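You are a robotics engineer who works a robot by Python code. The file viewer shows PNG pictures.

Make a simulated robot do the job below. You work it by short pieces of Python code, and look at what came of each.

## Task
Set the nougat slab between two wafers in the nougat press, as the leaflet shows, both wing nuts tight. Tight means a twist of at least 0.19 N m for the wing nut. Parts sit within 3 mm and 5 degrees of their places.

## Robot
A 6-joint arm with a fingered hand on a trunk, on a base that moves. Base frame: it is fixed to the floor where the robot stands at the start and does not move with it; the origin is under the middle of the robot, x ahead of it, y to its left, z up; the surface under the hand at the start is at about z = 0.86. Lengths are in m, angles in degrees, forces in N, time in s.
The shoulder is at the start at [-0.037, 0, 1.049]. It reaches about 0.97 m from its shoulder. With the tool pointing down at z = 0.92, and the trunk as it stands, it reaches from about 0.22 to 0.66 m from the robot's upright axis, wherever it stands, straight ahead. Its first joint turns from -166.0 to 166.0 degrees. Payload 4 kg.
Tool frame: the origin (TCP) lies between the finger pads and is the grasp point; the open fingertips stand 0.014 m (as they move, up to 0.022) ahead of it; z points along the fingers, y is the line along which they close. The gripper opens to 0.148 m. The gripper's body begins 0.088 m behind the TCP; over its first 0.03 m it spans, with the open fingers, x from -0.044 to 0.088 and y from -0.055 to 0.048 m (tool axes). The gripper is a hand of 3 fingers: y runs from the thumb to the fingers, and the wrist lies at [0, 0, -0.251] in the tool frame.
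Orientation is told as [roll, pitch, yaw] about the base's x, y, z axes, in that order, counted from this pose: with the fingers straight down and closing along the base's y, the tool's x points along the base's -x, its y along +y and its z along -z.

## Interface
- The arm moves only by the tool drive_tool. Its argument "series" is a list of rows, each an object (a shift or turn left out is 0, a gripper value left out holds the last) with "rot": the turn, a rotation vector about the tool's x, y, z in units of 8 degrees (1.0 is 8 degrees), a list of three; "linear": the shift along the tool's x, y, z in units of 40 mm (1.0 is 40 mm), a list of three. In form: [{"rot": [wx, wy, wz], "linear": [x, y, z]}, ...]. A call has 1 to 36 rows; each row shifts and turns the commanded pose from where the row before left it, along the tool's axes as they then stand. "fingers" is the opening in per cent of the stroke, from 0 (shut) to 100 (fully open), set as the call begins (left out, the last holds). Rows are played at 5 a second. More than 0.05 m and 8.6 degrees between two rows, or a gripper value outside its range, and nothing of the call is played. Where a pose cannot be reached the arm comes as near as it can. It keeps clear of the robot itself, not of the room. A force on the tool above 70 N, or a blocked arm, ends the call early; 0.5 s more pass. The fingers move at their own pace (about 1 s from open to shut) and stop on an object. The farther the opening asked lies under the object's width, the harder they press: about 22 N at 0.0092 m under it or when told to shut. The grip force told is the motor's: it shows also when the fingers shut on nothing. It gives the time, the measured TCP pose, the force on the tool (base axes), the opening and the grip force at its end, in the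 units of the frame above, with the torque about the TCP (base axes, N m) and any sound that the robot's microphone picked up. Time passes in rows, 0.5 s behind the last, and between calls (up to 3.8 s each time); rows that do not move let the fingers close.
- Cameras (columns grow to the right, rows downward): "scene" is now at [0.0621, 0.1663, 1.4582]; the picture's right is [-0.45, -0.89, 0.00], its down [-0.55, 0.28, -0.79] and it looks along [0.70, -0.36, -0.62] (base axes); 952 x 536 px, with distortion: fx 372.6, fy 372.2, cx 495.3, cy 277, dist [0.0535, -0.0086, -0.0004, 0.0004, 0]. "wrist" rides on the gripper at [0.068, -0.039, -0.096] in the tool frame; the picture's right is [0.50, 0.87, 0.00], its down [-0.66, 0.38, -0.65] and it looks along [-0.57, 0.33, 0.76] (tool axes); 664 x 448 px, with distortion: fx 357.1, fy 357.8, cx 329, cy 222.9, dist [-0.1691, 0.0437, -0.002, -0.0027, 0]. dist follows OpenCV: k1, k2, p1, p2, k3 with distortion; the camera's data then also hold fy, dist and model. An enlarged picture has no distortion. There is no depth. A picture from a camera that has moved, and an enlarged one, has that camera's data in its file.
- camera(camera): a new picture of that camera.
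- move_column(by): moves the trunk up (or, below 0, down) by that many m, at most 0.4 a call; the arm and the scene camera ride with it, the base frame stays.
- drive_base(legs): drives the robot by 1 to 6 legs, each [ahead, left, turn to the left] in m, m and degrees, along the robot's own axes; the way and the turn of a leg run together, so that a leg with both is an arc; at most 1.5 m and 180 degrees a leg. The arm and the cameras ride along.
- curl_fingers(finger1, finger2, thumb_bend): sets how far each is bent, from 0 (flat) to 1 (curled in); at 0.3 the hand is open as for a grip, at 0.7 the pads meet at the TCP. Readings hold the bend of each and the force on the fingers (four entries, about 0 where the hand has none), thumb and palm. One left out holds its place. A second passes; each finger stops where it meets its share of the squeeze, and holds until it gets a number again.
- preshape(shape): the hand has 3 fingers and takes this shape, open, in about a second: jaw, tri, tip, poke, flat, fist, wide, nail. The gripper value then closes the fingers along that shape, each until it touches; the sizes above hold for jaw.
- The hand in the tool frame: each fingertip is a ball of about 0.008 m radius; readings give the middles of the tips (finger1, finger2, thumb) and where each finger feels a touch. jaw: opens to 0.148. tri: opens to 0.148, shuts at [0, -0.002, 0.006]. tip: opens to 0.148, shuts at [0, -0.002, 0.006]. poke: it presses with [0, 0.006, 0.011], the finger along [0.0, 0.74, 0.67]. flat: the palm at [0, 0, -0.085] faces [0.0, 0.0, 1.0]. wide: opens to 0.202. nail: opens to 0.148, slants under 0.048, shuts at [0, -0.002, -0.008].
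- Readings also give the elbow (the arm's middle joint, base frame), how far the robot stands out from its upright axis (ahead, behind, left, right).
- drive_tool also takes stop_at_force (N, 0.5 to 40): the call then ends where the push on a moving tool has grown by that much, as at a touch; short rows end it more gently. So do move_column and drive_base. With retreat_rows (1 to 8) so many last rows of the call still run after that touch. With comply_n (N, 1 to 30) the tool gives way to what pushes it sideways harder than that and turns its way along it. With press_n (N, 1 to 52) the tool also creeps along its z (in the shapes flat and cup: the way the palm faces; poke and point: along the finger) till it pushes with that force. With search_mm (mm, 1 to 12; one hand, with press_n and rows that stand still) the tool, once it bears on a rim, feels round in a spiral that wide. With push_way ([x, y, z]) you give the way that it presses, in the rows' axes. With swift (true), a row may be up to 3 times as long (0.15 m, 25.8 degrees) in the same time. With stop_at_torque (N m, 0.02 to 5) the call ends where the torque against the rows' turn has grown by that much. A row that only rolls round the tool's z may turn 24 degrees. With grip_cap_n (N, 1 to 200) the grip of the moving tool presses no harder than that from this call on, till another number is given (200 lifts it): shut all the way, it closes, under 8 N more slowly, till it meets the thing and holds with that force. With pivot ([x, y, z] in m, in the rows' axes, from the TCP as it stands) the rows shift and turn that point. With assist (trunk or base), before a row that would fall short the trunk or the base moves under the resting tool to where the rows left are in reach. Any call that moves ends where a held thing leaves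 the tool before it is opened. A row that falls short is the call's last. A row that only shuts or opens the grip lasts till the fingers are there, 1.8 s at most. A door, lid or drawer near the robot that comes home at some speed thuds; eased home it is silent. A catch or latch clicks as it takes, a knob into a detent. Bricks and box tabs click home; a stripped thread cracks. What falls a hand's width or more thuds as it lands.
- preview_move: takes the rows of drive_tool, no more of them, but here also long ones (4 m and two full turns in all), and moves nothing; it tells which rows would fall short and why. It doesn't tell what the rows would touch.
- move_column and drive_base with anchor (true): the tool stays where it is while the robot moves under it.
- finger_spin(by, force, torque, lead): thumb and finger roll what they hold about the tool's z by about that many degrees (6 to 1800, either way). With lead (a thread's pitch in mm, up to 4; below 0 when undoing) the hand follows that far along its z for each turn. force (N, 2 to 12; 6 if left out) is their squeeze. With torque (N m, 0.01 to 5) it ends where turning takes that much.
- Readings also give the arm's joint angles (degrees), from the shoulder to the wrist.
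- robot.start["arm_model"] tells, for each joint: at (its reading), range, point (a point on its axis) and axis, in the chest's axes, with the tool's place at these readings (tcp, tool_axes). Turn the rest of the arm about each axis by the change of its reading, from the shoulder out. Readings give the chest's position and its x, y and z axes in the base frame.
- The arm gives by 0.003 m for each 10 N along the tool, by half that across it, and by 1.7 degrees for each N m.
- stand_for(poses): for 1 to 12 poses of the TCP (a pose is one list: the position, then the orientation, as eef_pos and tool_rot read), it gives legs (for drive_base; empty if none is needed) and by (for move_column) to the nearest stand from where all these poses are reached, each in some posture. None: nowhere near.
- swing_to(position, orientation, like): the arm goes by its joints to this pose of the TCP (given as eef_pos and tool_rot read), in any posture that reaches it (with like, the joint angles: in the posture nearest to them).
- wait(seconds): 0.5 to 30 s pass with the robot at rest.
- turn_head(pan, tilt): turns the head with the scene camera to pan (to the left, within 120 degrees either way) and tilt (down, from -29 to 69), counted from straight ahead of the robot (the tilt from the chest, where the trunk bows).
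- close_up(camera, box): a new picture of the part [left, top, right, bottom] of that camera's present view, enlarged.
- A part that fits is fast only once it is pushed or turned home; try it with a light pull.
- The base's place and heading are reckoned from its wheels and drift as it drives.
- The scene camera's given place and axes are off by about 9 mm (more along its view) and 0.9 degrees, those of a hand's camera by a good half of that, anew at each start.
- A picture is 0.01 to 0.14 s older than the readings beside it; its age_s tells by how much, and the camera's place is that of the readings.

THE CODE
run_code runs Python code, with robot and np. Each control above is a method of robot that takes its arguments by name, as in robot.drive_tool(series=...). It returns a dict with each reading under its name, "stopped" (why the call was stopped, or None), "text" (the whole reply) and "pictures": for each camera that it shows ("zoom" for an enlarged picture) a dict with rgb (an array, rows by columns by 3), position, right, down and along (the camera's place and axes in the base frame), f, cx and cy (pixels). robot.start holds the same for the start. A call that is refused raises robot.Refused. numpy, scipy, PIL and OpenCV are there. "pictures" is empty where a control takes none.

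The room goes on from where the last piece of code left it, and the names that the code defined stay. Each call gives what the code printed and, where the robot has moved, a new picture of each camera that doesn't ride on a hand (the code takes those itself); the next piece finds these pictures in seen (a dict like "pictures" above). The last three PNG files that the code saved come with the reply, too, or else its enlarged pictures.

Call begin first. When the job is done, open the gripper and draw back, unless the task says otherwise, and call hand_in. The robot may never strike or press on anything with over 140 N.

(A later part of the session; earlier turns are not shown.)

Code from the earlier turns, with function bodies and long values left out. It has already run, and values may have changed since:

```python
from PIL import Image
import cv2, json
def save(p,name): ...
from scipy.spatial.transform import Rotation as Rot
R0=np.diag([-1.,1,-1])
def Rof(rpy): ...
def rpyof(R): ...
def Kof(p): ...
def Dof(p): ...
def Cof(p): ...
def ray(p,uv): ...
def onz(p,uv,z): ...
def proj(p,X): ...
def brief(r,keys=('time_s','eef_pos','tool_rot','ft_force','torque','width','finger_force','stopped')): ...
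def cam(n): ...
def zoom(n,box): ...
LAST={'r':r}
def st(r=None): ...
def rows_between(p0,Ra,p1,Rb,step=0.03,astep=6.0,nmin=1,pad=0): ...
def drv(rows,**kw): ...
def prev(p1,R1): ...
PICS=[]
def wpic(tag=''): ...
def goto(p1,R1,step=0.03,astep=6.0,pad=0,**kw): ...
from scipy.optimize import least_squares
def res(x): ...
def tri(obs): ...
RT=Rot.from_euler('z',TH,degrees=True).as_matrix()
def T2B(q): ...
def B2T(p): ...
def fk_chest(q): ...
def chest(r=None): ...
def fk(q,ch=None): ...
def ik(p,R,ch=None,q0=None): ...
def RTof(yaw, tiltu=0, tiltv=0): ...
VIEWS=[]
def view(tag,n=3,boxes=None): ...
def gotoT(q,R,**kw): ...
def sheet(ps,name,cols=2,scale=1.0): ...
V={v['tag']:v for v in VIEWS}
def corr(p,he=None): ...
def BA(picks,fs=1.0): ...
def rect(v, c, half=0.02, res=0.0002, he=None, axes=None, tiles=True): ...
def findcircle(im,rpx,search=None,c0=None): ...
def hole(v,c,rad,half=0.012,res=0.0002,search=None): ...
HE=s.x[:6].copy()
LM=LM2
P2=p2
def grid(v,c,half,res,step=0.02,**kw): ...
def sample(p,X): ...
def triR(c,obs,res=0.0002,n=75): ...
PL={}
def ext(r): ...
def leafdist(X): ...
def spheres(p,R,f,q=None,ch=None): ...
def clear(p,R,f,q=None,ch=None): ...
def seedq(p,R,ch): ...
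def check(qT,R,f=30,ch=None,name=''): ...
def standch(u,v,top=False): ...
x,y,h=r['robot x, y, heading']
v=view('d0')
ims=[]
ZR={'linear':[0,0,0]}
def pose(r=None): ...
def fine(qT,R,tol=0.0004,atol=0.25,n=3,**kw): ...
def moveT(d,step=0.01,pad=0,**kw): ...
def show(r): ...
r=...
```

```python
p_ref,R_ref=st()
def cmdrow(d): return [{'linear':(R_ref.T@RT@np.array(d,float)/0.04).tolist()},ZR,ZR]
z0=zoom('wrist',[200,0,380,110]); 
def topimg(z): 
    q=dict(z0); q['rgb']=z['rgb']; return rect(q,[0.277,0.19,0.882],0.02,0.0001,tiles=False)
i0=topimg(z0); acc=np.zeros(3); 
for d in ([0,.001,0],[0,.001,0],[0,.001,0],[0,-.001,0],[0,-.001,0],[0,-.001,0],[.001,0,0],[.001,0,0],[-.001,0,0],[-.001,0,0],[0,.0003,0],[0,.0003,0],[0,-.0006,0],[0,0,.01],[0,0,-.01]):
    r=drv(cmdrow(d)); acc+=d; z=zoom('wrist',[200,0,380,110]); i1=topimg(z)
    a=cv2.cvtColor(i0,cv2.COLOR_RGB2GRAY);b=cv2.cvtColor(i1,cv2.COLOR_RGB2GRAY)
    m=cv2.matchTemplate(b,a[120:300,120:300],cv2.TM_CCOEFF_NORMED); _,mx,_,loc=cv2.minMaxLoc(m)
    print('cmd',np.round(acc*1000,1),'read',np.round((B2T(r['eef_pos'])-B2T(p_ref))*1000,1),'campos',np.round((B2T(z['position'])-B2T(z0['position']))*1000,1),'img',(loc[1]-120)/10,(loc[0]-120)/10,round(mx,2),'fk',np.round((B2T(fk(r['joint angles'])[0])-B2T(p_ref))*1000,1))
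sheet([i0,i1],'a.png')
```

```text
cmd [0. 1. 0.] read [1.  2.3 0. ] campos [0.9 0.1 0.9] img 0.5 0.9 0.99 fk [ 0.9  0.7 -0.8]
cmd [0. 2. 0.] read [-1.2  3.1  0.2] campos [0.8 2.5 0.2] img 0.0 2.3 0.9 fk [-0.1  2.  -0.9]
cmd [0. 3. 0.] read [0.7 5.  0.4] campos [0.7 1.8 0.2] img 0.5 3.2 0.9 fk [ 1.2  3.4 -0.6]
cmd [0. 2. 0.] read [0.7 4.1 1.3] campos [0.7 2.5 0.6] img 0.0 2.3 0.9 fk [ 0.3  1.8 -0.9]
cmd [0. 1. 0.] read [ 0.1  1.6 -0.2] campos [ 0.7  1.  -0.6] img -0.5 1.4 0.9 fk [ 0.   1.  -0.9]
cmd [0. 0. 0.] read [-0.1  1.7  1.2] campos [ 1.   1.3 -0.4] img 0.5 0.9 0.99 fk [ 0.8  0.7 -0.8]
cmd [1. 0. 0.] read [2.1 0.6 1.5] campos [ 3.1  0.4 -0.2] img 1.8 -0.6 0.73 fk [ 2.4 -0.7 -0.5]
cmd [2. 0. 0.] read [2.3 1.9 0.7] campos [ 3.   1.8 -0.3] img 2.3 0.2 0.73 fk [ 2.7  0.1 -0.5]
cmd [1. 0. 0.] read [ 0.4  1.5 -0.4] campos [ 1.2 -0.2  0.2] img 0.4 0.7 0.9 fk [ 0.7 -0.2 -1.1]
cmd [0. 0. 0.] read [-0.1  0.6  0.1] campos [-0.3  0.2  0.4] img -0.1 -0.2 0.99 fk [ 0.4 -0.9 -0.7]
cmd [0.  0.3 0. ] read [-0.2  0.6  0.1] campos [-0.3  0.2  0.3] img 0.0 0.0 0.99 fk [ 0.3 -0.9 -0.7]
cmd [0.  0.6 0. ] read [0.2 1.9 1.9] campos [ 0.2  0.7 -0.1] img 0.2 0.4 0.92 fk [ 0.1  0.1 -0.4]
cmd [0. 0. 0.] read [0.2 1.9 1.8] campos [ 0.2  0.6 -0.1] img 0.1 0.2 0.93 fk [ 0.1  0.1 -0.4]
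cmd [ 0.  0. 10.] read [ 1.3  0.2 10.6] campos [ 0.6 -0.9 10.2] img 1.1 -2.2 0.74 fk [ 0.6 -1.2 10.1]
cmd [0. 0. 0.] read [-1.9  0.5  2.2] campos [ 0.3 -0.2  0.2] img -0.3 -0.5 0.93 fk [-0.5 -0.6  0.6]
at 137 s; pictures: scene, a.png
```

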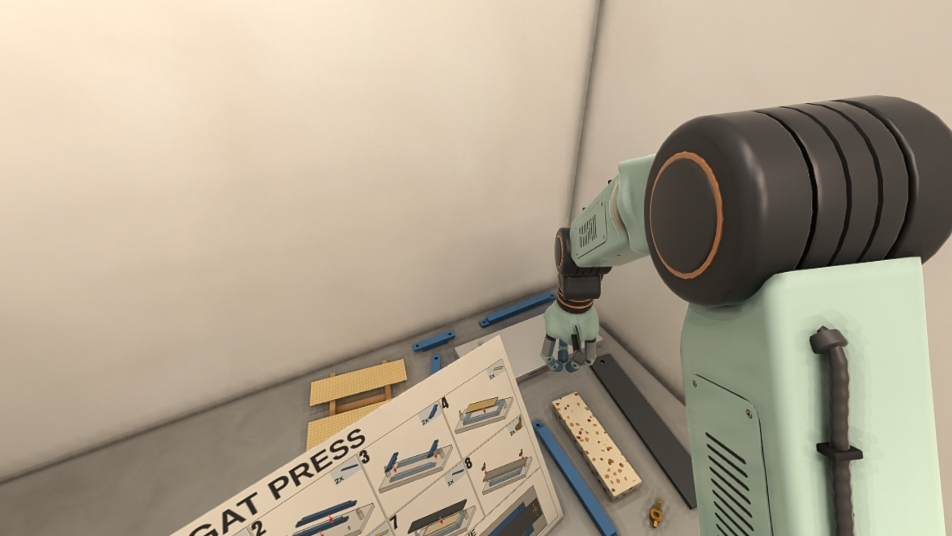

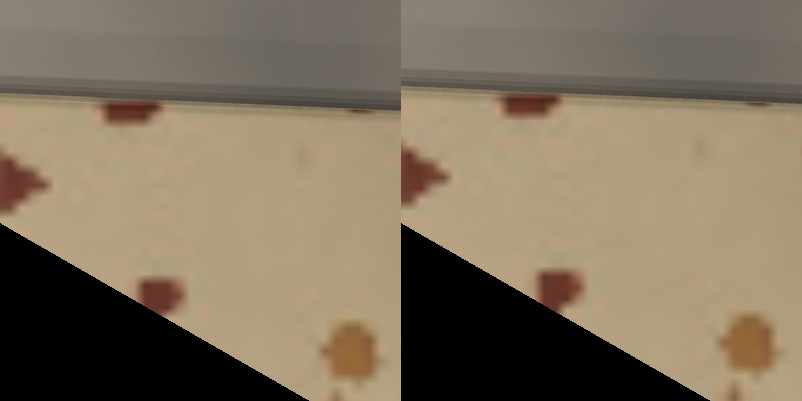

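```python
LOG=[]
def logr(r):
    LAST['r']=r
    p,R,_=fk(r['joint angles'],chest(r)); q=np.array(r['joint angles'])
    dp=np.array(r['eef_pos'])-p; dr=Rot.from_matrix(Rof(r['tool_rot'])@R.T).as_rotvec()
    if np.linalg.norm(r['ft_force'])<4 and (not LOG or np.linalg.norm(np.array(r['eef_pos'])-LOG[-1]['e'])>0.0004): LOG.append(dict(q=q,dp=dp,dr=dr,e=np.array(r['eef_pos'])))
    return r
def st(r=None):
    r=r or LAST['r']; p,R,_=fk(r['joint angles'],chest(r)); q=np.array(r['joint angles'])
    Q=np.array([l['q'] for l in LOG]); d=(Q-q)/np.array([25,25,1,30,40,30,50]); w=np.exp(-0.5*(d**2).sum(1))+0.01; w/=w.sum()
    return p+w@np.array([l['dp'] for l in LOG]),Rot.from_rotvec(w@np.array([l['dr'] for l in LOG])).as_matrix()@R
def drv(rows,**kw): return logr(robot.drive_tool(series=rows,**kw))
def wait(s): return logr(robot.wait(seconds=s))
logr(LAST['r'])
def wpic(tag=''):
    r=robot.camera(camera='wrist'); p=r['pictures']['wrist']; p['tag']=tag; p['tool']=st(); p['r']=LAST['r']; PICS.append(p); return p
r=drv([ZR]*2,fingers=20)
for q in ([0.3,0.17,1.0],[0.25,0.17,1.1],[0.2,0.17,1.2],[0.2,0.2,1.27]):
    r=gotoT(q,RTof(-55),pad=1); print(pose(),np.round(LOG[-1]['dp']*1000,1),np.round(np.degrees(LOG[-1]['dr']),2))
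print(r['fingertips'])
sc=cam('scene'); p,R=st(); uv=proj(sc,p-0.06*R[:,2])[0]; z=zoom('scene',[uv[0]-150,uv[1]-85,uv[0]+150,uv[1]+85]); save(z,'a.png')
def rectP(p,o,ax,ay,nx,ny,res):
    a,b=np.meshgrid(np.arange(-nx,nx+1)*res,np.arange(-ny,ny+1)*res); X=o+a.reshape(-1,1)*ax+b.reshape(-1,1)*ay
    uv=proj(p,X).astype(np.float32).reshape(a.shape+(2,)); return cv2.remap(np.ascontiguousarray(p['rgb']),uv[...,0],uv[...,1],cv2.INTER_CUBIC)
im=rectP(z,p-0.06*R[:,2],R[:,1],R[:,2],450,450,0.0002)
for k in range(0,901,50): cv2.line(im,(k,0),(k,900),(0,160,0),1);cv2.line(im,(0,k),(900,k),(0,160,0),1);cv2.putText(im,str((k-450)//5),(k+2,12),0,0.4,(255,0,0));cv2.putText(im,str((k-450)//5-60),(2,k-2),0,0.4,(255,0,0))
Image.fromarray(im).save('b.png')
```

```text
T [299.6 171.  998.4] rpy [  0.    0.  -54.9] F [ 0.4 -0.2  0.3] w 0.0305 ff 0.0  [-0.7  2.2  1.7] [ 0.09 -0.12 -0.04]
T [ 250.8  169.5 1100.2] rpy [  0.1  -0.1 -55. ] F [-1.  -0.6  0.4] w 0.0305 ff 0.1  [-1.1 -0.8  0.6] [ 0.04 -0.14  0.03]
T [ 202.1  171.3 1199. ] rpy [  0.1  -0.1 -55. ] F [ 0.1 -0.   0.7] w 0.0305 ff 0.1  [-1.3  1.2  0.5] [0.09 0.   0.07]
T [ 200.   199.2 1271.8] rpy [ -0.2   0.3 -54.9] F [-0.1 -0.1 -0.2] w 0.0305 ff 0.2  [ 0.5 -0.4  1.2] [-0.04 -0.07  0.11]
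[[0.0205, 0.0107, 0.0049], [-0.0199, 0.0111, 0.0058], [0.0001, -0.023, 0.006]]
at 143 s; pictures: scene, a.png, b.png
```

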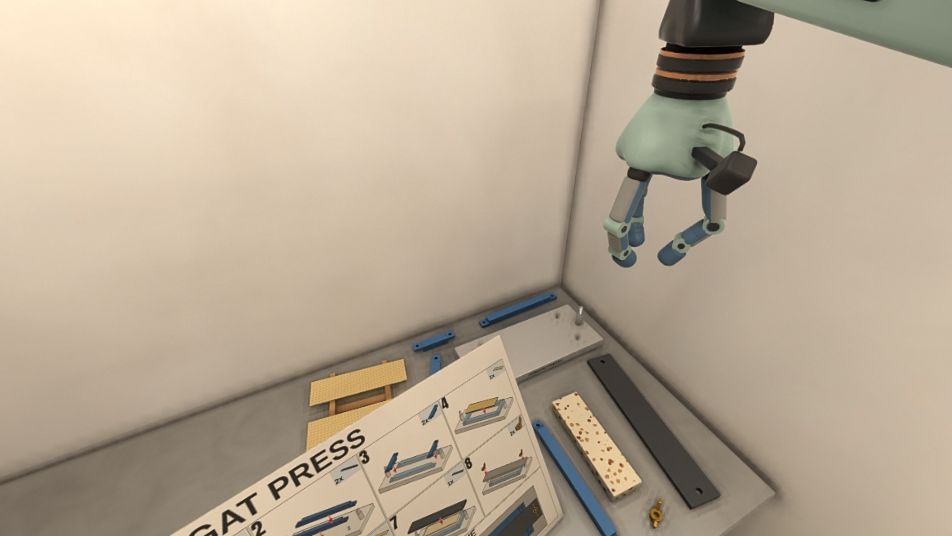

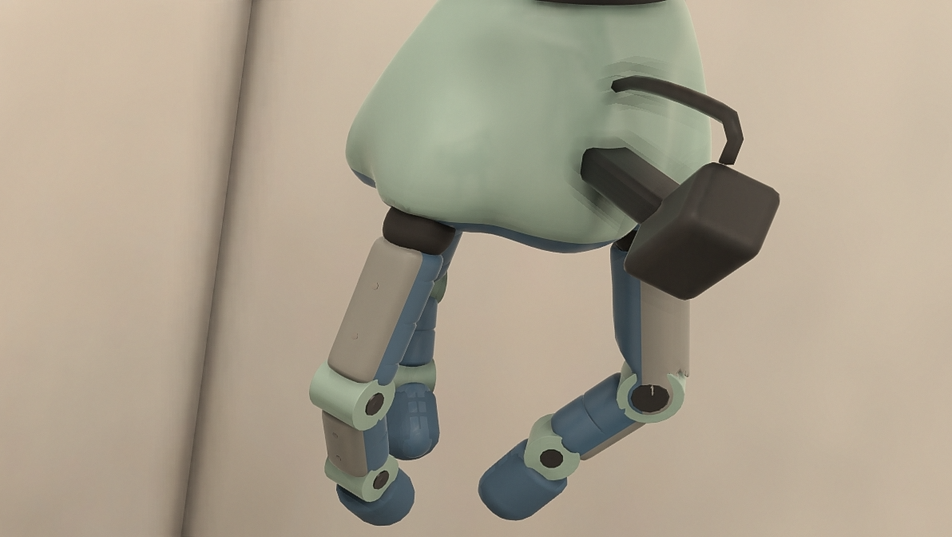

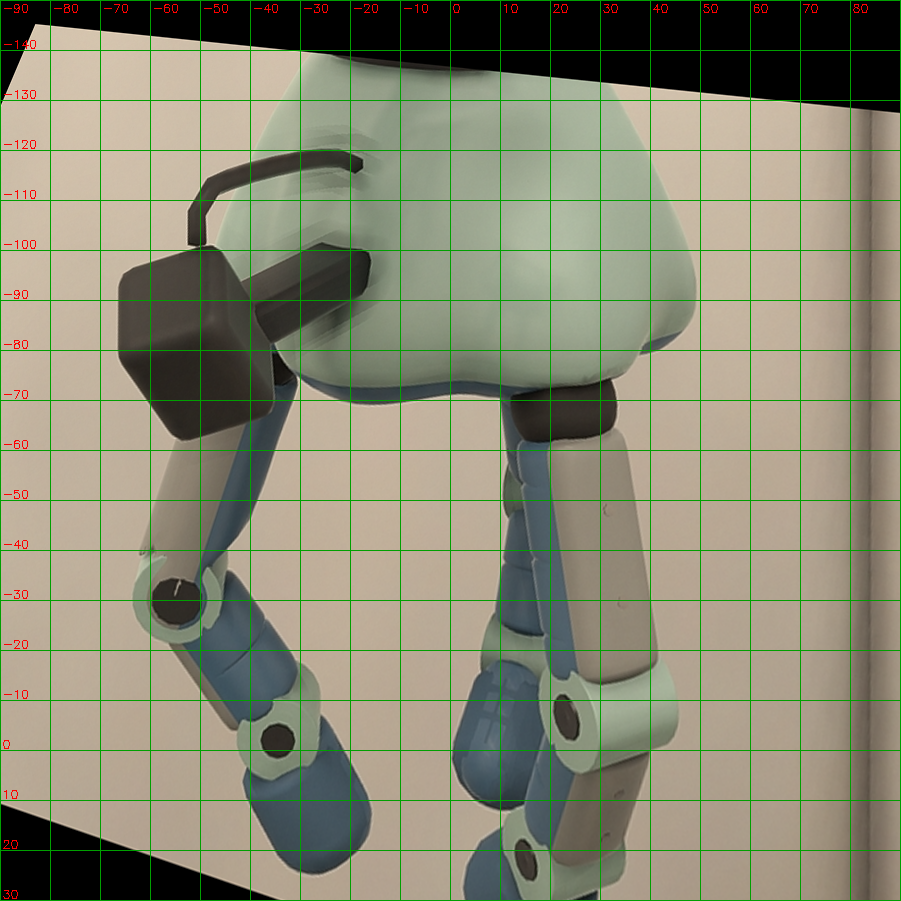

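```python
def spheres(p,R,f,q=None,ch=None):
    S=[];rk=np.interp(f,[0,10,20,30,50,100],[0.042,0.048,0.053,0.059,0.067,0.078]);rt=0.008+0.074*f/100
    for az,nm in ((30,'f1'),(150,'f2'),(270,'th')):
        d=np.array([np.cos(np.radians(az)),np.sin(np.radians(az)),0]);a=d*0.038+[0,0,-0.085];b=d*rk+[0,0,-0.045];c=d*rt+[0,0,0.006]
        for t in np.linspace(0,1,5): S.append((p+R@(a+(b-a)*t),0.011,nm));S.append((p+R@(b+(c-b)*t),0.011-0.002*t,nm))
    for z,rr in ((-0.103,0.049),(-0.125,0.045),(-0.16,0.04),(-0.2,0.042),(-0.251,0.052)): S.append((p+R@[0,0,z],rr,'palm' if z>-0.13 else 'wrist'))
    S.append((p+R@[0.075,-0.043,-0.107],0.026,'cam'));S.append((p+R@[0.05,-0.03,-0.125],0.022,'cam'))
    if q is not None:
        _,_,pts=fk(q,ch)
        for t in np.linspace(0,1,8): S.append((pts[5]+(pts[4]-pts[5])*t,0.048+0.012*t,'fore'));S.append((pts[1]+(pts[3]-pts[1])*t,0.068,'upper'))
        S.append((pts[3],0.085,'elbow'));S.append(((pts[3]+pts[4])/2,0.065,'elbow'))
    for x,rr in HELD: S.append((p+R@np.array(x),rr,'held'))
    return S
HELD=[]
def curf():
    t=np.array(LAST['r']['fingertips']); return float(np.clip((np.linalg.norm(t[:,:2],axis=1).max()-0.008)/0.074*100,0,100))
def pathcheck(p1,R1,f=None,p0=None,Ra=None):
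    if p0 is None: p0,Ra=st()
    f=curf() if f is None else f; rv=Rot.from_matrix(Ra.T@R1).as_rotvec(); n=int(max(2,np.linalg.norm(p1-p0)/0.02,np.degrees(np.linalg.norm(rv))/8))+1
    q=np.array(LAST['r']['joint angles'],float);best={};em=0
    for t in np.linspace(0,1,n+1)[1:]:
        p=p0+(p1-p0)*t;R=Ra@Rot.from_rotvec(rv*t).as_matrix();q,e=ik(p,R,None,q);em=max(em,e)
        for k,v in clear(p,R,f,q,chest()).items():
            if k not in best or v[0]<best[k][0]: best[k]=v
    return best,em,q
def sgo(qT,R,margin=8,f=None,verbose=True,**kw):
    best,em,q=pathcheck(T2B(qT),R,f)
    if min(v[0] for v in best.values())<margin or em>1.0: raise RuntimeError('unsafe/unreachable %s %s err %.1f q %s'%(qT,best,em,np.round(q)))
    kw.setdefault('pad',2)
    if f is not None: kw['fingers']=f
    r=gotoT(np.array(qT,float),R,**kw)
    if verbose: print(pose(),min(best.items(),key=lambda kv:kv[1][0]))
    if r['stopped']: raise RuntimeError(r['stopped'])
    return r
# nominal mount
Ms=[p['tool'][1].T@Cof(p) for p in PICS[-14:]]; RM=Rot.from_matrix(np.array(Ms)).mean().as_matrix(); TM=np.array([0.068,-0.0393,-0.096])
print(RM.T,np.mean([p['tool'][1].T@(p['position']-p['tool'][0]) for p in PICS],0))
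def setpose(p,tool):
    p['given']=(p['position'],Cof(p)); P,R=tool; p['position']=P+R@TM; p['right'],p['down'],p['along']=(R@RM).T; p['tool']=tool; return p
def view(tag,n=3,boxes=None,pts=None,half=45):
    p=wpic(tag); setpose(p,p['tool']); tiles=[]
    if pts is not None:
        boxes=[]
        for uv in proj(corr(p),T2B(np.array(pts))):
            if -half/2<uv[0]<664+half/2 and -half/2<uv[1]<448+half/2:
                x=np.clip(uv[0],half*1.48,664-half*1.48);y=np.clip(uv[1],half,448-half); boxes.append([x-half*1.48,y-half,x+half*1.48,y+half])
    if boxes is None:
        w,h=664/n,448/n
        boxes=[[max(0,i*w-8),max(0,j*h-6),min(664,(i+1)*w+8),min(448,(j+1)*h+6)] for i in range(n) for j in range(n)] if n>1 else []
    for b in boxes: tiles.append(setpose(zoom('wrist',b),p['tool']))
    p['tiles']=tiles; VIEWS.append(p); V[tag]=p; return p
sgo([0.3,0.16,1.12],RTof(-30),f=100)
for tag,q,y in [('e0',[0.37,0.115,0.98],-30),('e1',[0.41,0.13,0.97],-90),('e2',[0.44,0.13,0.97],-150)]:
    sgo(q,RTof(y)); view(tag)
sgo([0.41,0.18,0.98],RTof(-90))
for tag,q,y in [('e3',[0.39,0.22,0.98],-30),('e4',[0.41,0.22,0.97],20),('e5',[0.43,0.22,0.97],60)]:
    sgo(q,RTof(y)); view(tag)
sheet(VIEWS[-6:],'a.png',cols=3,scale=0.7)
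```

```text
[[ 0.4999  0.8661 -0.0004]
 [-0.6558  0.3782 -0.6534]
 [-0.5657  0.3269  0.757 ]] [ 0.0678 -0.0397 -0.0959]
T [ 298.7  160.4 1119.1] rpy [ -0.3  -0.2 -29.8] F [ 0.3 -0.1  0.1] w 0.1478 ff 0.0  ('leaf', (89, 'f1'))
T [370.3 114.5 980. ] rpy [  0.2   0.1 -29.9] F [ 0.1  0.5 -0.4] w 0.1478 ff 0.1  ('right', (55, 'th'))
T [409.4 128.7 970.6] rpy [ -0.3   0.1 -90.3] F [ 0.2  0.3 -0.2] w 0.1478 ff 0.1  ('right', (62, 'th'))
T [441.6 129.3 968.9] rpy [   0.1   -0.1 -150.2] F [-0.2 -0.1  0.1] w 0.1478 ff 0.0  ('right', (58, 'f2'))
T [407.9 181.2 980. ] rpy [ -0.1   0.  -89.8] F [0.4 0.  0.4] w 0.1478 ff 0.0  ('back', (66, 'f1'))
T [391.6 220.  980.8] rpy [  0.2  -0.4 -30.3] F [-0.3  0.2  0. ] w 0.1478 ff 0.1  ('leaf', (79, 'cam'))
T [408.8 220.4 969.5] rpy [ 0.3  0.  20.3] F [ 0.3 -0.6 -0.2] w 0.1478 ff 0.0  ('leaf', (102, 'cam'))
T [430.9 219.5 969.1] rpy [-0.1  0.3 60. ] F [-0.1 -0.1  0. ] w 0.1478 ff 0.1  ('back', (84, 'th'))
at 161 s; pictures: scene, a.png
```

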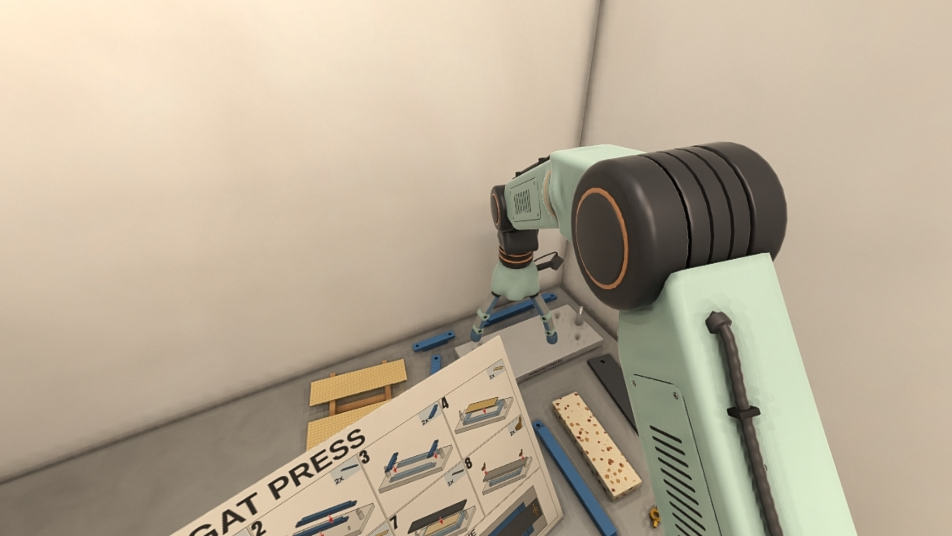

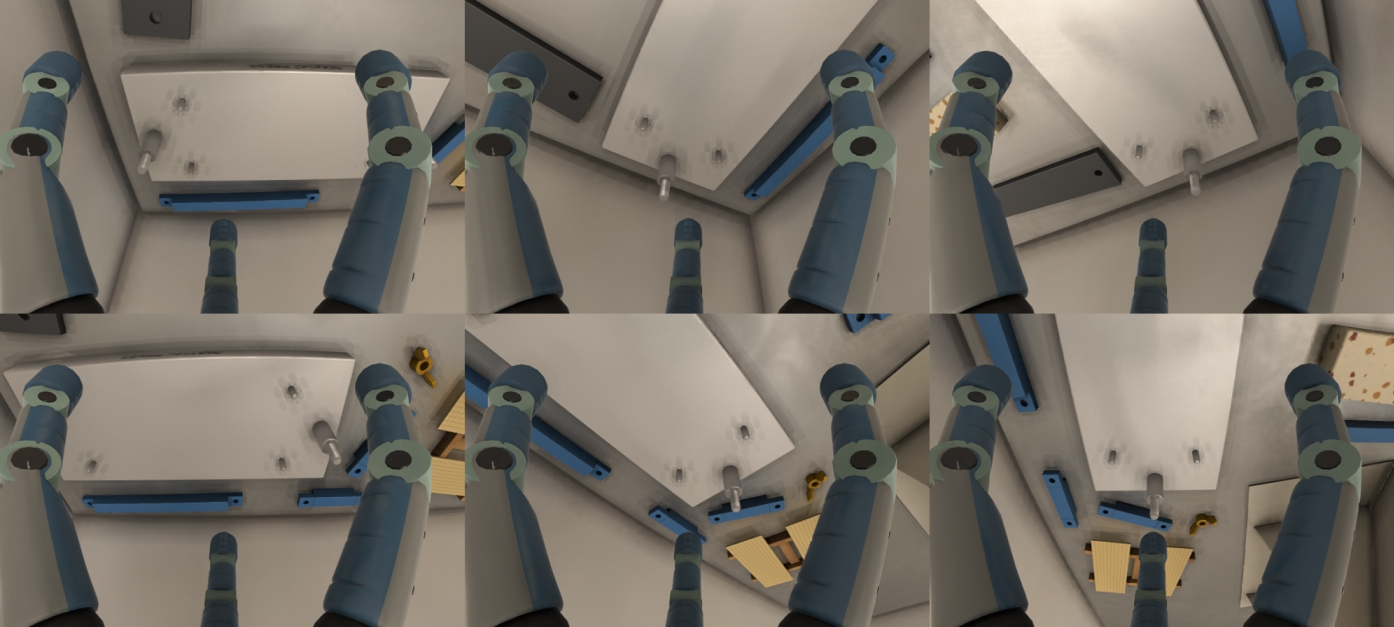

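```python
ET=['d0','e0','e1','e2','e3','e4','e5']
ims=[];p3={}
for n in ['lidF','r1F','r2R','r2L','s1R','s1L','s2F','s2N']:
    for t in ET:
        rad=0.0049 if n.startswith('lid') else 0.0036
        uv=proj(corr(V[t]),LM[n])[0]; cc=(LM[n]-V[t]['position'])@Cof(V[t])
        if not(8<uv[0]<656 and 8<uv[1]<440 and cc[2]>0 and np.hypot(*cc[:2])/cc[2]<1.5): ims.append(np.zeros((121,121,3),np.uint8)); continue
        X,rr,sc,im=hole(V[t],B2T(LM[n]),rad,search=0.005)
        ok=abs(rr-rad)<0.0003 and sc>(2.5 if n.startswith('lid') else 3.5)
        cv2.putText(im,'%.1f %.1f %s'%(rr*1000,sc,'ok' if ok else ''),(2,12),0,0.4,(255,255,0));ims.append(im)
        if ok: p3.setdefault(t,{})[n]=proj(corr(V[t]),T2B(X))[0]
sheet(ims,'a.png',cols=7)
ims=[]
for n in PL:
    for t in ET:
        im=rect(V[t],PL[n],0.009,0.0001); cv2.drawMarker(im,(90,90),(255,0,0),0,10); ims.append(im)
sheet(ims,'b.png',cols=7)
```

```text
Traceback (most recent call last):
  File "code32", line 7, in <module>
    uv=proj(corr(V[t]),LM[n])[0]; cc=(LM[n]-V[t]['position'])@Cof(V[t])
                 ~^^^
KeyError: 'd0'
at 161 s; pictures: none, as the robot has not moved
```

```python
V={v['tag']:v for v in VIEWS}
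ims=[];p3={}
for n in ['lidF','r1F','r2R','r2L','s1R','s1L','s2F','s2N']:
    for t in ET:
        rad=0.0049 if n.startswith('lid') else 0.0036
        uv=proj(corr(V[t]),LM[n])[0]; cc=(LM[n]-V[t]['position'])@Cof(V[t])
        if not(8<uv[0]<656 and 8<uv[1]<440 and cc[2]>0 and np.hypot(*cc[:2])/cc[2]<1.5): ims.append(np.zeros((121,121,3),np.uint8)); continue
        X,rr,sc,im=hole(V[t],B2T(LM[n]),rad,search=0.005)
        ok=abs(rr-rad)<0.0003 and sc>(2.5 if n.startswith('lid') else 3.5)
        cv2.putText(im,'%.1f %.1f %s'%(rr*1000,sc,'ok' if ok else ''),(2,12),0,0.4,(255,255,0));ims.append(im)
        if ok: p3.setdefault(t,{})[n]=proj(corr(V[t]),T2B(X))[0]
sheet(ims,'a.png',cols=7)
ims=[]
for n in PL:
    for t in ET:
        im=rect(V[t],PL[n],0.009,0.0001); cv2.drawMarker(im,(90,90),(255,0,0),0,10); ims.append(im)
sheet(ims,'b.png',cols=7)
```

```text
at 161 s; pictures: a.png, b.png
```

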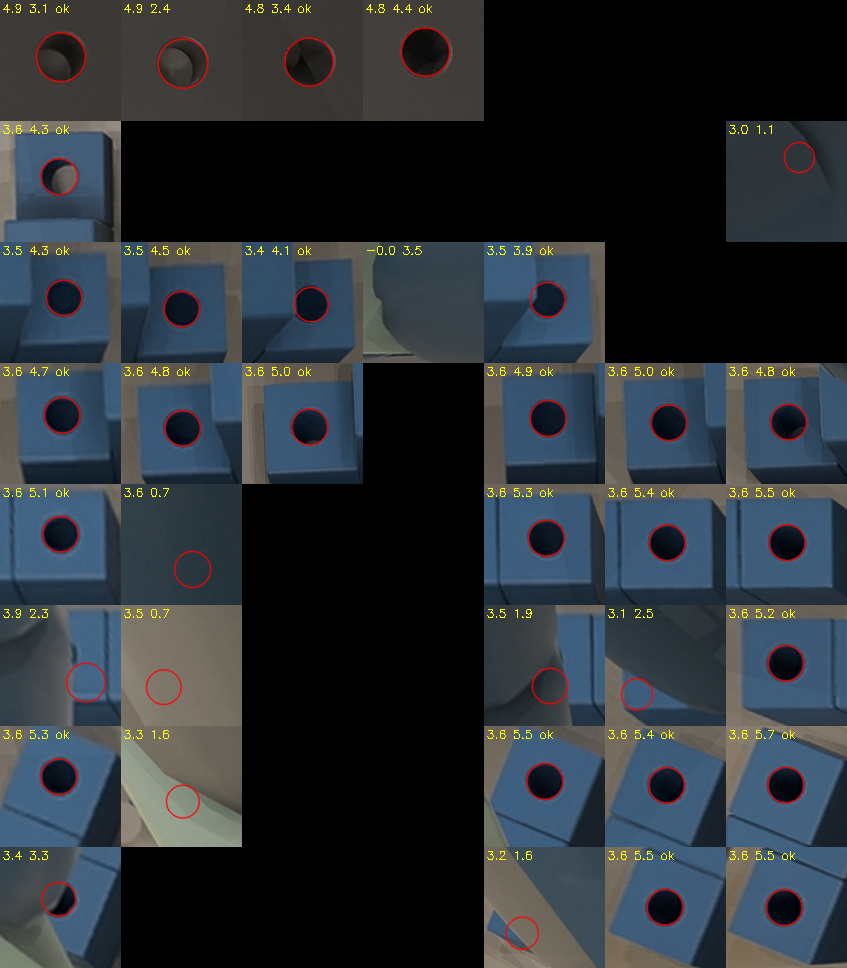

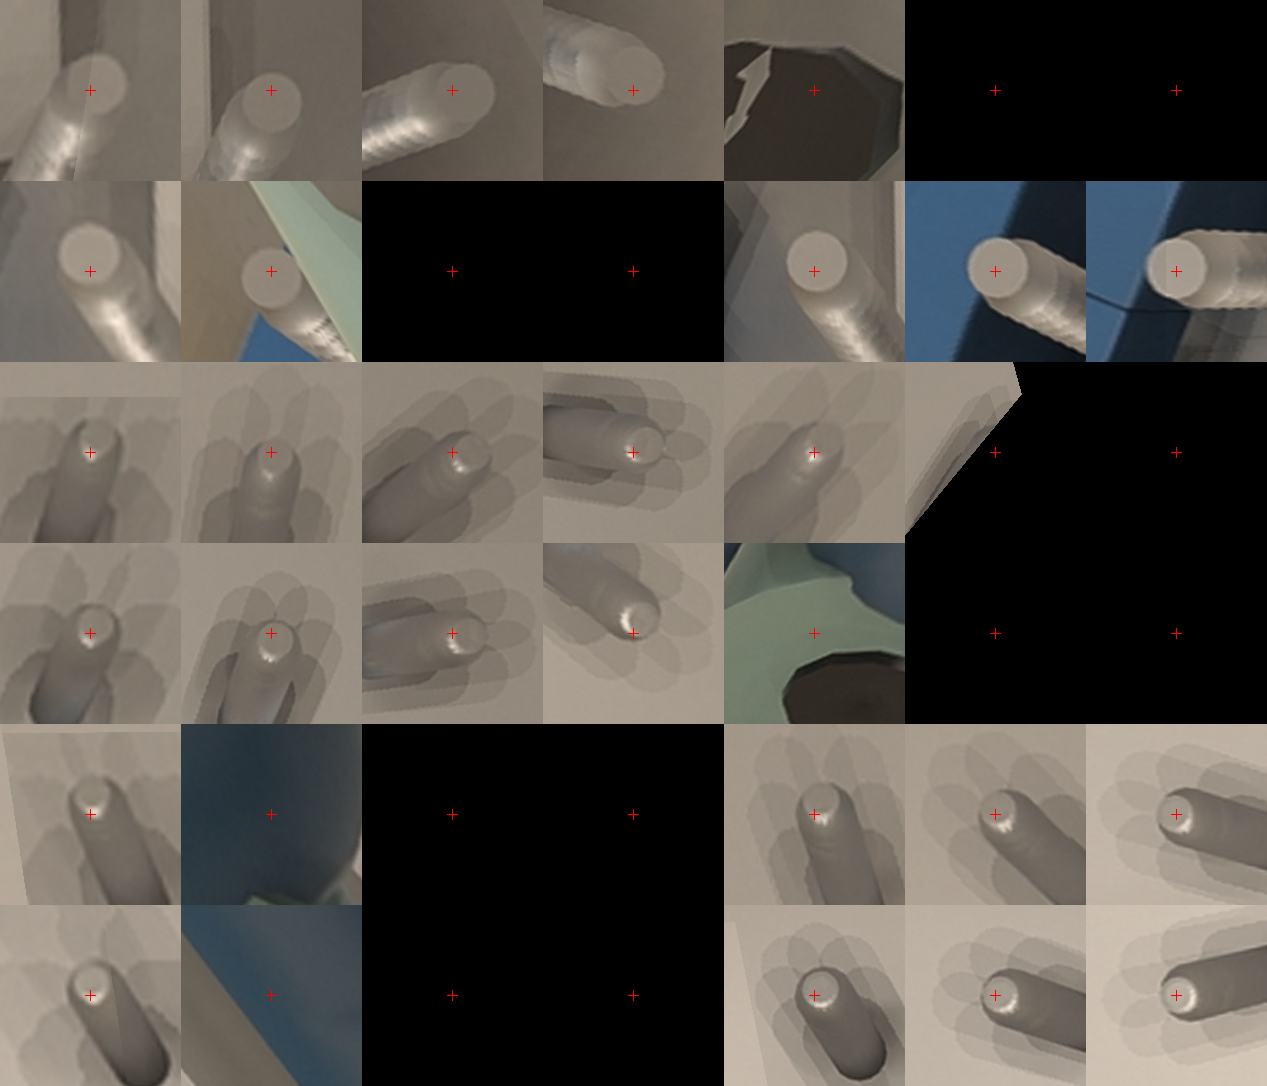

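```python
def addpick(D,n,c,obs,res,cn):
    for t,(x,y) in obs.items():
        D.setdefault(t,{})[n]=proj(corr(V[t]),T2B(np.array(c)+[-(y-cn)*res,-(x-cn)*res,0]))[0]
ALLP={t:dict(o) for t,o in list(P2.items())+list(p3.items())}
for n,o in dict(stR=dict(d0=(97,84),e0=(91,103),e1=(104,92),e2=(92,76)),stL=dict(d0=(89,73),e0=(90,97),e3=(93,80),e4=(93,87),e5=(90,88)),FR=dict(d0=(97,73),e0=(94,95),e1=(108,86),e2=(105,81)),NR=dict(d0=(95,80),e0=(93,94),e1=(105,91),e2=(99,76)),FL=dict(d0=(90,69),e3=(97,76),e4=(93,84),e5=(88,85)),NL=dict(d0=(90,77),e3=(96,80),e4=(96,88),e5=(91,90))).items(): addpick(ALLP,n,PL[n],o,0.0001,90)
for n,c,o in [('stR',[0.4405,0.044,0.925],dict(c0=(73,82),c1=(83,60),c2=(84,77),c3=(72,94),c4=(89,82),c5=(93,107),c8=(69,94))),
('stL',[0.436,0.311,0.925],dict(c0=(62,84),c1=(61,63),c2=(59,79),c3=(66,94),c4=(76,90),c7=(59,104),c8=(63,93))),
('FR',[0.478,0.078,0.888],dict(c0=(74,74),c1=(81,53),c2=(82,68),c3=(74,85),c5=(94,103),c8=(68,86))),
('NR',[0.401,0.077,0.888],dict(c0=(75,75),c1=(83,56),c2=(84,74),c3=(75,88),c4=(93,79),c5=(96,107),c8=(69,89))),
('FL',[0.474,0.279,0.888],dict(c0=(65,71),c1=(65,52),c2=(63,64),c3=(66,82),c7=(59,95),c8=(63,84))),
('NL',[0.397,0.278,0.888],dict(c0=(66,74),c1=(66,55),c2=(65,72),c3=(68,84),c4=(83,78),c7=(60,100),c8=(64,86)))]: addpick(ALLP,n,c,o,0.0002,75)
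def BA2(D,X0,zs={}):
    names=sorted(X0);tags=list(D);nv=len(tags)
    def f(x):
        he=x[:6]*1e-3;od=x[6:9]*1e-3;dv=x[9:9+6*nv].reshape(nv,6)*1e-3;X=x[9+6*nv:].reshape(-1,3)*1e-3;out=[]
        for k,t in enumerate(tags):
            ns=list(D[t]);Y=X[[names.index(n) for n in ns]]
            if t[0]=='c': Y=(Y-[0.8,-0.3,0])@Rot.from_rotvec([0,0,od[2]]).as_matrix().T+[0.8+od[0],-0.3+od[1],0]
            out+=list((proj(corr(V[t],he+dv[k]),Y)-np.array([D[t][n] for n in ns])).ravel()/0.2)
            out+=list(dv[k,:3]/0.001)+list(dv[k,3:]/0.0005)
        for n,z in zs.items(): out.append((X[names.index(n),2]-z)/0.0004)
        return np.r_[out,od/[0.002,0.002,0.003]]
    s=least_squares(f,np.r_[HE*1e3,np.zeros(3+6*nv),np.ravel([X0[n] for n in names])*1e3],loss='soft_l1',f_scale=2,max_nfev=30)
    cov=np.linalg.inv(s.jac.T@s.jac)
    return s,dict(zip(names,s.x[9+6*nv:].reshape(-1,3)*1e-3)),np.sqrt(np.diag(cov))
X0=dict(LM);X0.update({n:T2B(PL[n]) for n in PL})
s,X1,sd=BA2(ALLP,X0); print('HE',s.x[:6],'sd',sd[:6],'old',HE*1e3,'odo',s.x[6:9],np.std(s.fun))
for n in X1: print(n,np.round(B2T(X1[n])*1000,1))
print(np.round(s.x[9:9+6*len(ALLP)].reshape(-1,6),1),list(ALLP))
save(V['e0'],'a.png')
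```

```text
HE [-2.2969 -1.2334 -0.2813  5.7698 -2.0313 -3.2147] sd [0.668  1.3906 1.7807 0.3207 1.1854 1.3892] old [-2.6084  1.695  -3.7095  5.2016 -1.0137 -4.1751] odo [-0.4158  0.1779  0.7751] 0.5029072919700361
FL [468.7 276.9 895.4]
FR [470.8  78.6 895.7]
NL [392.3 275.8 895.9]
NR [394.7  77.8 896.1]
lidF [327.4  61.6 868.2]
lidN [ 65.7  96.1 867.7]
r1F [267.7 258.4 865.8]
r1N [ 69.9 256.2 865.9]
r2L [548.  231.  865.8]
r2R [555.   33.3 866.4]
s1L [542.4 395.1 873.5]
s1R [542.6 319.  873.7]
s2F [490.8 370.5 873.6]
s2N [420.5 399.5 873.6]
stL [429.8 309.2 930.4]
stR [433.   45.2 930.6]
[[ 0.2 -0.7 -0.3 -0.7 -0.2 -0.1]
 [-0.   0.3  0.5  0.7  0.   0.3]
 [ 0.2  0.6 -0.7 -0.2 -0.2  0.3]
 [ 0.1 -0.3 -0.  -0.3  0.4 -0.9]
 [ 0.5 -0.7  1.1  0.2 -0.3  0.3]
 [ 0.4  0.5  0.7  0.4 -0.1 -0.2]
 [ 0.2 -0.  -0.2 -0.1 -0.1  0.2]
 [-0.7  1.1  0.3  0.3  0.5 -0. ]
 [-0.7  0.9 -0.6  0.3  0.5 -0.8]
 [ 0.7  0.1 -1.2  0.1 -0.2  0.5]
 [ 0.4  0.6  0.8  0.4 -0.3  0.4]
 [-0.5 -0.3 -0.8 -0.7  0.1 -0.4]
 [-0.5 -0.7  0.2 -0.4  0.5  0.1]
 [-0.1 -0.4 -0.2 -0.2 -0.4  0.1]
 [-0.1 -0.7  0.3 -0.   0.1  0. ]
 [-0.1 -0.1  0.   0.2 -0.1 -0.1]] ['c0', 'c1', 'c2', 'c3', 'c4', 'c5', 'c6', 'c7', 'c8', 'd0', 'e1', 'e2', 'e0', 'e3', 'e4', 'e5']
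at 161 s; pictures: a.png
```

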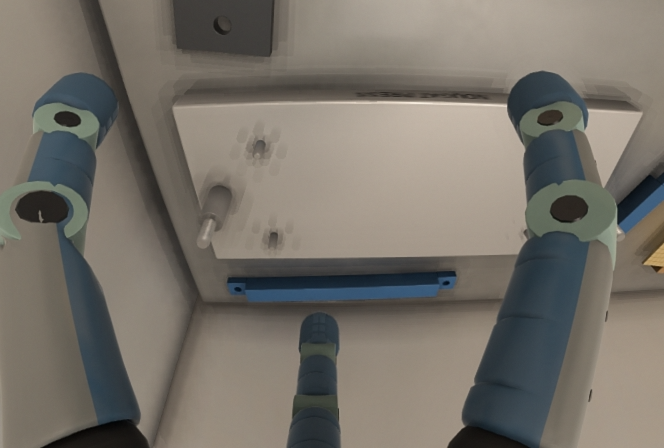

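```python
HE=s.x[:6]*1e-3; MAP={n:B2T(X1[n]) for n in X1}
CMD={'p':None,'R':None}
def integ(p,R,rows):
    p=p.copy()
    for w in rows:
        p=p+R@np.array(w.get('linear',[0,0,0]),float)*0.04; R=R@Rot.from_rotvec(np.radians(np.array(w.get('rot',[0,0,0]),float)*8)).as_matrix()
    return p,R
def sync(): CMD['p'],CMD['R']=st()
sync()
def drv(rows,**kw):
    r=logr(robot.drive_tool(series=rows,**kw)); p,R=st()
    if r['stopped'] or any(k in kw for k in ('press_n','comply_n','search_mm','pivot')): sync()
    else:
        cp,cR=integ(CMD['p'],CMD['R'],rows)
        if np.linalg.norm(r['ft_force'])<3.5 and any(np.any(w.get('linear',0)) or np.any(w.get('rot',0)) for w in rows):
            cp=cp+0.25*(p-cp); cR=Rot.from_rotvec(0.25*Rot.from_matrix(R@cR.T).as_rotvec()).as_matrix()@cR
        CMD['p'],CMD['R']=cp,cR
    return r
def goto(p1,R1,step=0.03,astep=6.0,pad=0,**kw):
    rows=rows_between(CMD['p'],CMD['R'],p1,R1,step,astep,pad=pad)
    for i in range(0,len(rows),36):
        r=drv(rows[i:i+36],**kw)
        if r['stopped']: print('STOPPED',r['stopped'][:70]); break
    return r
def moveT(d,step=0.01,pad=0,**kw):
    return goto(CMD['p']+RT@np.array(d,float),CMD['R'],step=step,pad=pad,**kw)
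def tipsT(r=None):
    r=r or LAST['r']; p,R=st(r); return B2T(p+np.array(r['fingertips'])@R.T)
sgo([0.43,0.18,0.93],RTof(-60),f=20)
sgo([0.43,0.18,0.903],RTof(-60))
r=moveT([0,0,-0.016],step=0.0006,stop_at_force=3); print(pose(),tipsT()[:,2],r['finger forces'])
r=moveT([0,0,-0.001],pad=3); print(pose(),tipsT()[:,2],r['finger forces'])
moveT([0,0,0.03]); sgo([0.327,0.17,0.93],RTof(-60)); sgo([0.327,0.17,0.882],RTof(-60))
r=moveT([0,0,-0.012],step=0.0006,stop_at_force=3); print(pose(),tipsT()[:,2],r['finger forces'])
r=moveT([0,0,-0.001],pad=3); print(pose(),tipsT()[:,2],r['finger forces'])
moveT([0,0,0.07],step=0.02)
save(wpic(),'a.png')
```

```text
T [429.5 179.9 931.1] rpy [  0.1   0.2 -60.3] F [ 0.1  0.8 -0.3] w 0.0296 ff 0.2  ('back', (100, 'f2'))
T [429.2 180.6 903.8] rpy [  0.1   0.2 -60.1] F [-0.   0.4 -0.5] w 0.0296 ff 0.0  ('back', (107, 'f2'))
STOPPED stopped in row 13: the force on the tool changed by as much as was ask
T [430.1 181.  898.4] rpy [  0.1   0.2 -60.1] F [-0.1  0.1  0.8] w 0.0296 ff 0.0 stopped in row 13: the force on the tool changed by as much as was asked; the commanded pose now lies on the row's line, as far along as the tool got [0.8916 0.8927 0.8923] [0.0, 0.4, 0.0, 0.0, 0.5, 0.0]
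T [429.1 180.8 898. ] rpy [ -0.    0.2 -60. ] F [0.5 0.2 2.9] w 0.0296 ff 0.1  [0.8911 0.8922 0.8919] [0.0, 1.1, 0.0, 0.0, 1.4, 0.0]
T [327.4 169.5 929.2] rpy [ -0.   -0.2 -60.1] F [ 0.4 -0.2  0.4] w 0.0296 ff 0.0  ('leaf', (85, 'cam'))
T [327.  170.8 881.4] rpy [ -0.1  -0.2 -60.1] F [0.8 1.1 0.8] w 0.0296 ff 0.0  ('leaf', (85, 'cam'))
STOPPED stopped in row 10: the force on the tool changed by as much as was ask
T [325.9 170.1 877.8] rpy [ -0.   -0.3 -60.2] F [-2.5  0.8  0. ] w 0.0293 ff 0.1 stopped in row 10: the force on the tool changed by as much as was asked; the commanded pose now lies on the row's line, as far along as the tool got [0.8708 0.8717 0.8717] [0.0, 2.5, 0.0, 0.0, 0.0, 0.1]
T [326.  171.  877.4] rpy [  0.1  -0.4 -60.2] F [-4.3 -0.3  1.6] w 0.0294 ff 0.1  [0.8704 0.8714 0.8712] [0.1, 4.5, 0.1, 0.0, 0.1, 0.0]
at 179 s; pictures: scene, a.png
```

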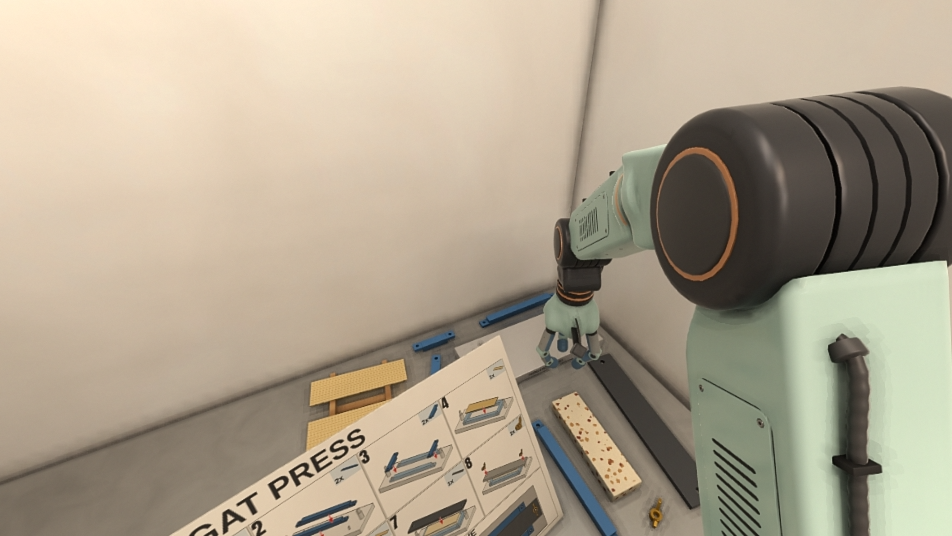

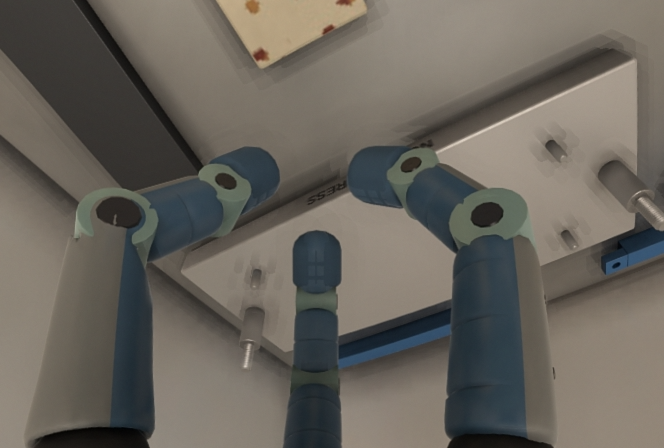

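```python
sgo([0.30,0.17,0.99],RTof(-30),f=100); sgo([0.215,0.19,0.99],RTof(-30,-10)); view('f0')
sgo([0.17,0.20,0.98],RTof(-10)); view('f1')
ims=[grid(V[t],[0.36,0.17,0.8823],(0.03,0.05),0.0002,step=0.01) for t in ('e0','e3','f0','f1')]
sheet(ims,'a.png',cols=2)
ims=[grid(V[t],[0.22,0.23,z],(0.08,0.05),0.0002,step=0.01) for t,z in (('f1',0.8737),('f1',0.882),('c6',0.882))]
sheet(ims,'b.png',cols=3)
```

```text
T [300.  169.5 989.9] rpy [  0.1  -0.1 -30. ] F [-0.6 -0.5 -0.3] w 0.1470 ff 0.1  ('leaf', (79, 'f1'))
T [215.8 188.9 990.1] rpy [ -4.9   8.6 -30.4] F [0.4 0.2 0.1] w 0.1470 ff 0.0  ('leaf', (50, 'f1'))
T [171.3 200.3 979.4] rpy [-0.2 -0.1 -9.6] F [-0.   0.5  0.1] w 0.1470 ff 0.0  ('leaf', (60, 'f1'))
at 183 s; pictures: scene, a.png, b.png
```

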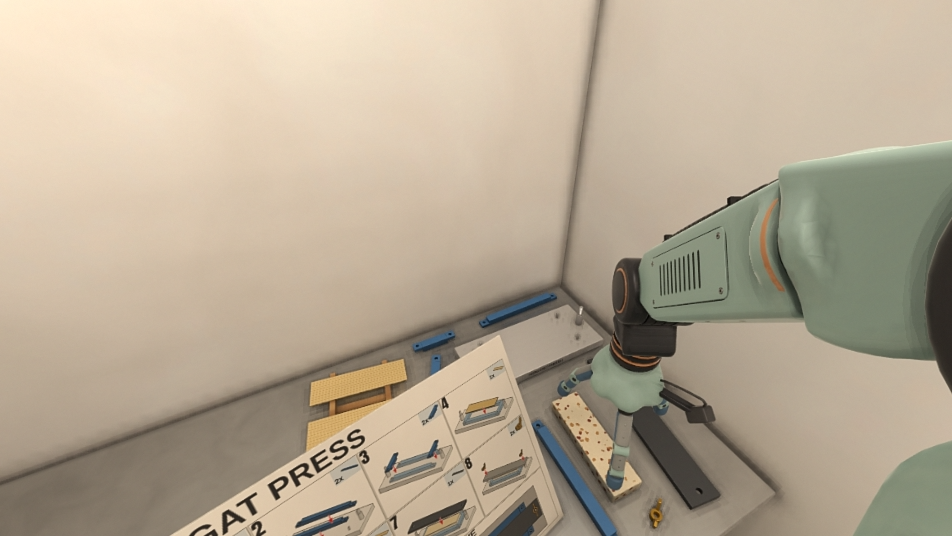

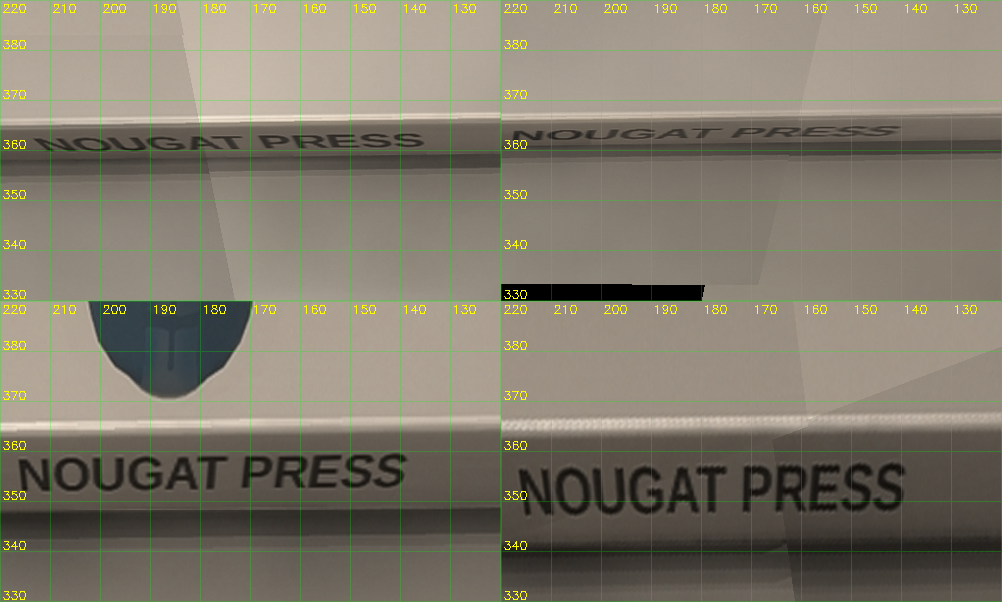

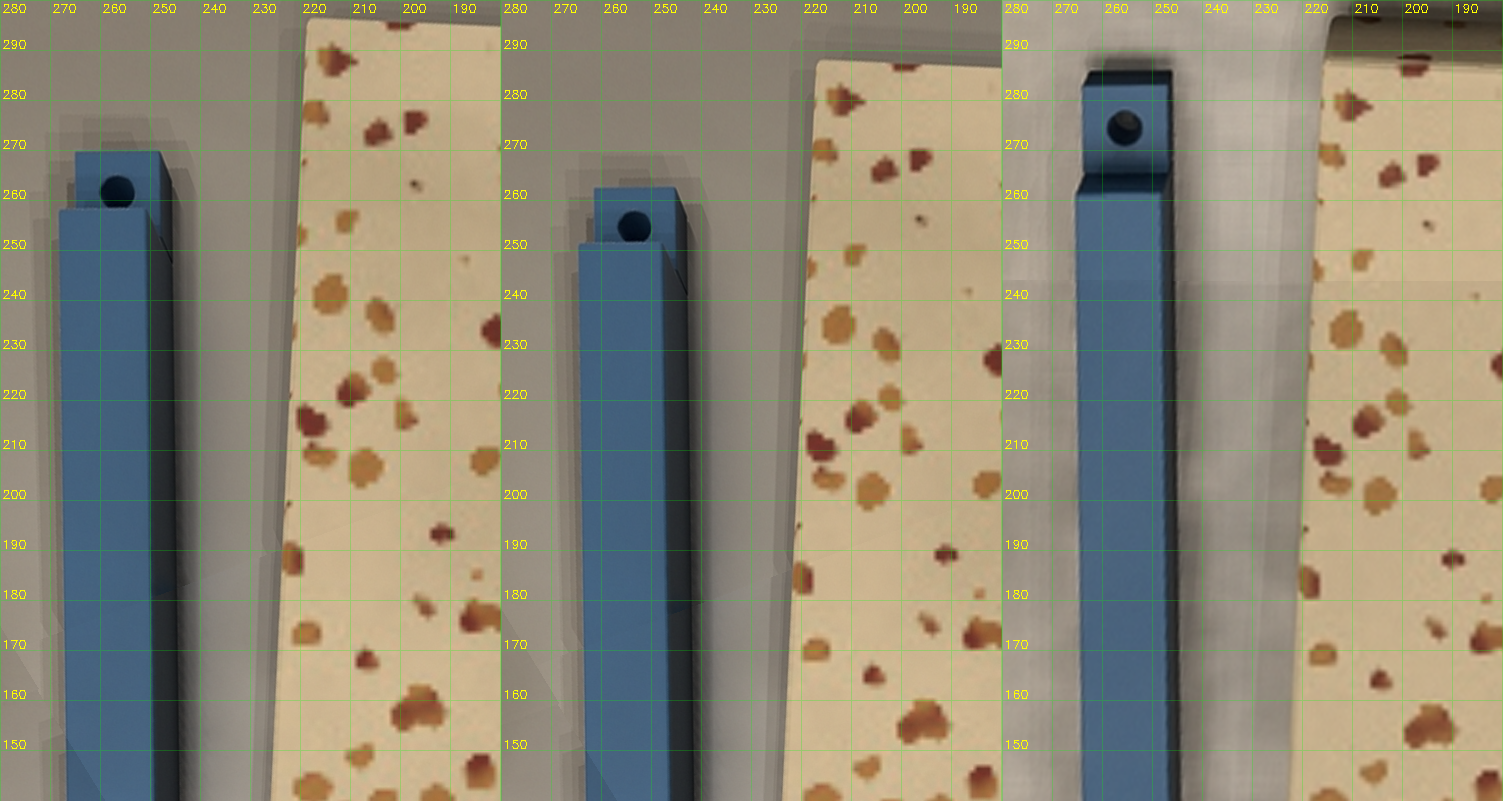

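```python
def barTCP(c,w,yaw,z):
    rr=(w+0.016)/1.5; R=RTof(yaw); y=RT.T@R[:,1]; return np.array([c[0]+y[0]*rr/4,c[1]+y[1]*rr/4,z])
def fopen(w,extra): return ((w+0.016)/1.5+extra-0.008)/0.074*100
q=barTCP([0.199,0.1935],0.0535,-2.35,0.915); print(q,fopen(0.0535,0.006))
sgo(q+[0,0,0.04],RTof(-2.35),f=61); sgo(q,RTof(-2.35)); 
q[2]=0.882; sgo(q,RTof(-2.35),step=0.003,stop_at_force=3); print(tipsT())
v=view('g0',n=1); save(v,'a.png')
```

```text
[0.1995 0.2051 0.915 ] 59.90990990990992
T [200.  204.6 954.5] rpy [ 0.2 -0.1 -2.2] F [ 0.3 -0.5  0.9] w 0.0973 ff 0.0  ('leaf', (70, 'f1'))
T [199.9 205.1 914.1] rpy [ 0.4  0.1 -2.1] F [-1.  -0.2  0.8] w 0.0915 ff 0.1  ('leaf', (62, 'f1'))
T [200.1 206.  882.3] rpy [ 0.3 -0.  -2.3] F [ 1.1 -0.2 -0.3] w 0.0915 ff 0.1  ('leaf', (57, 'f1'))
[[0.1554 0.235  0.8765]
 [0.2473 0.2305 0.8761]
 [0.1978 0.1535 0.8761]]
at 188 s; pictures: scene, a.png
```

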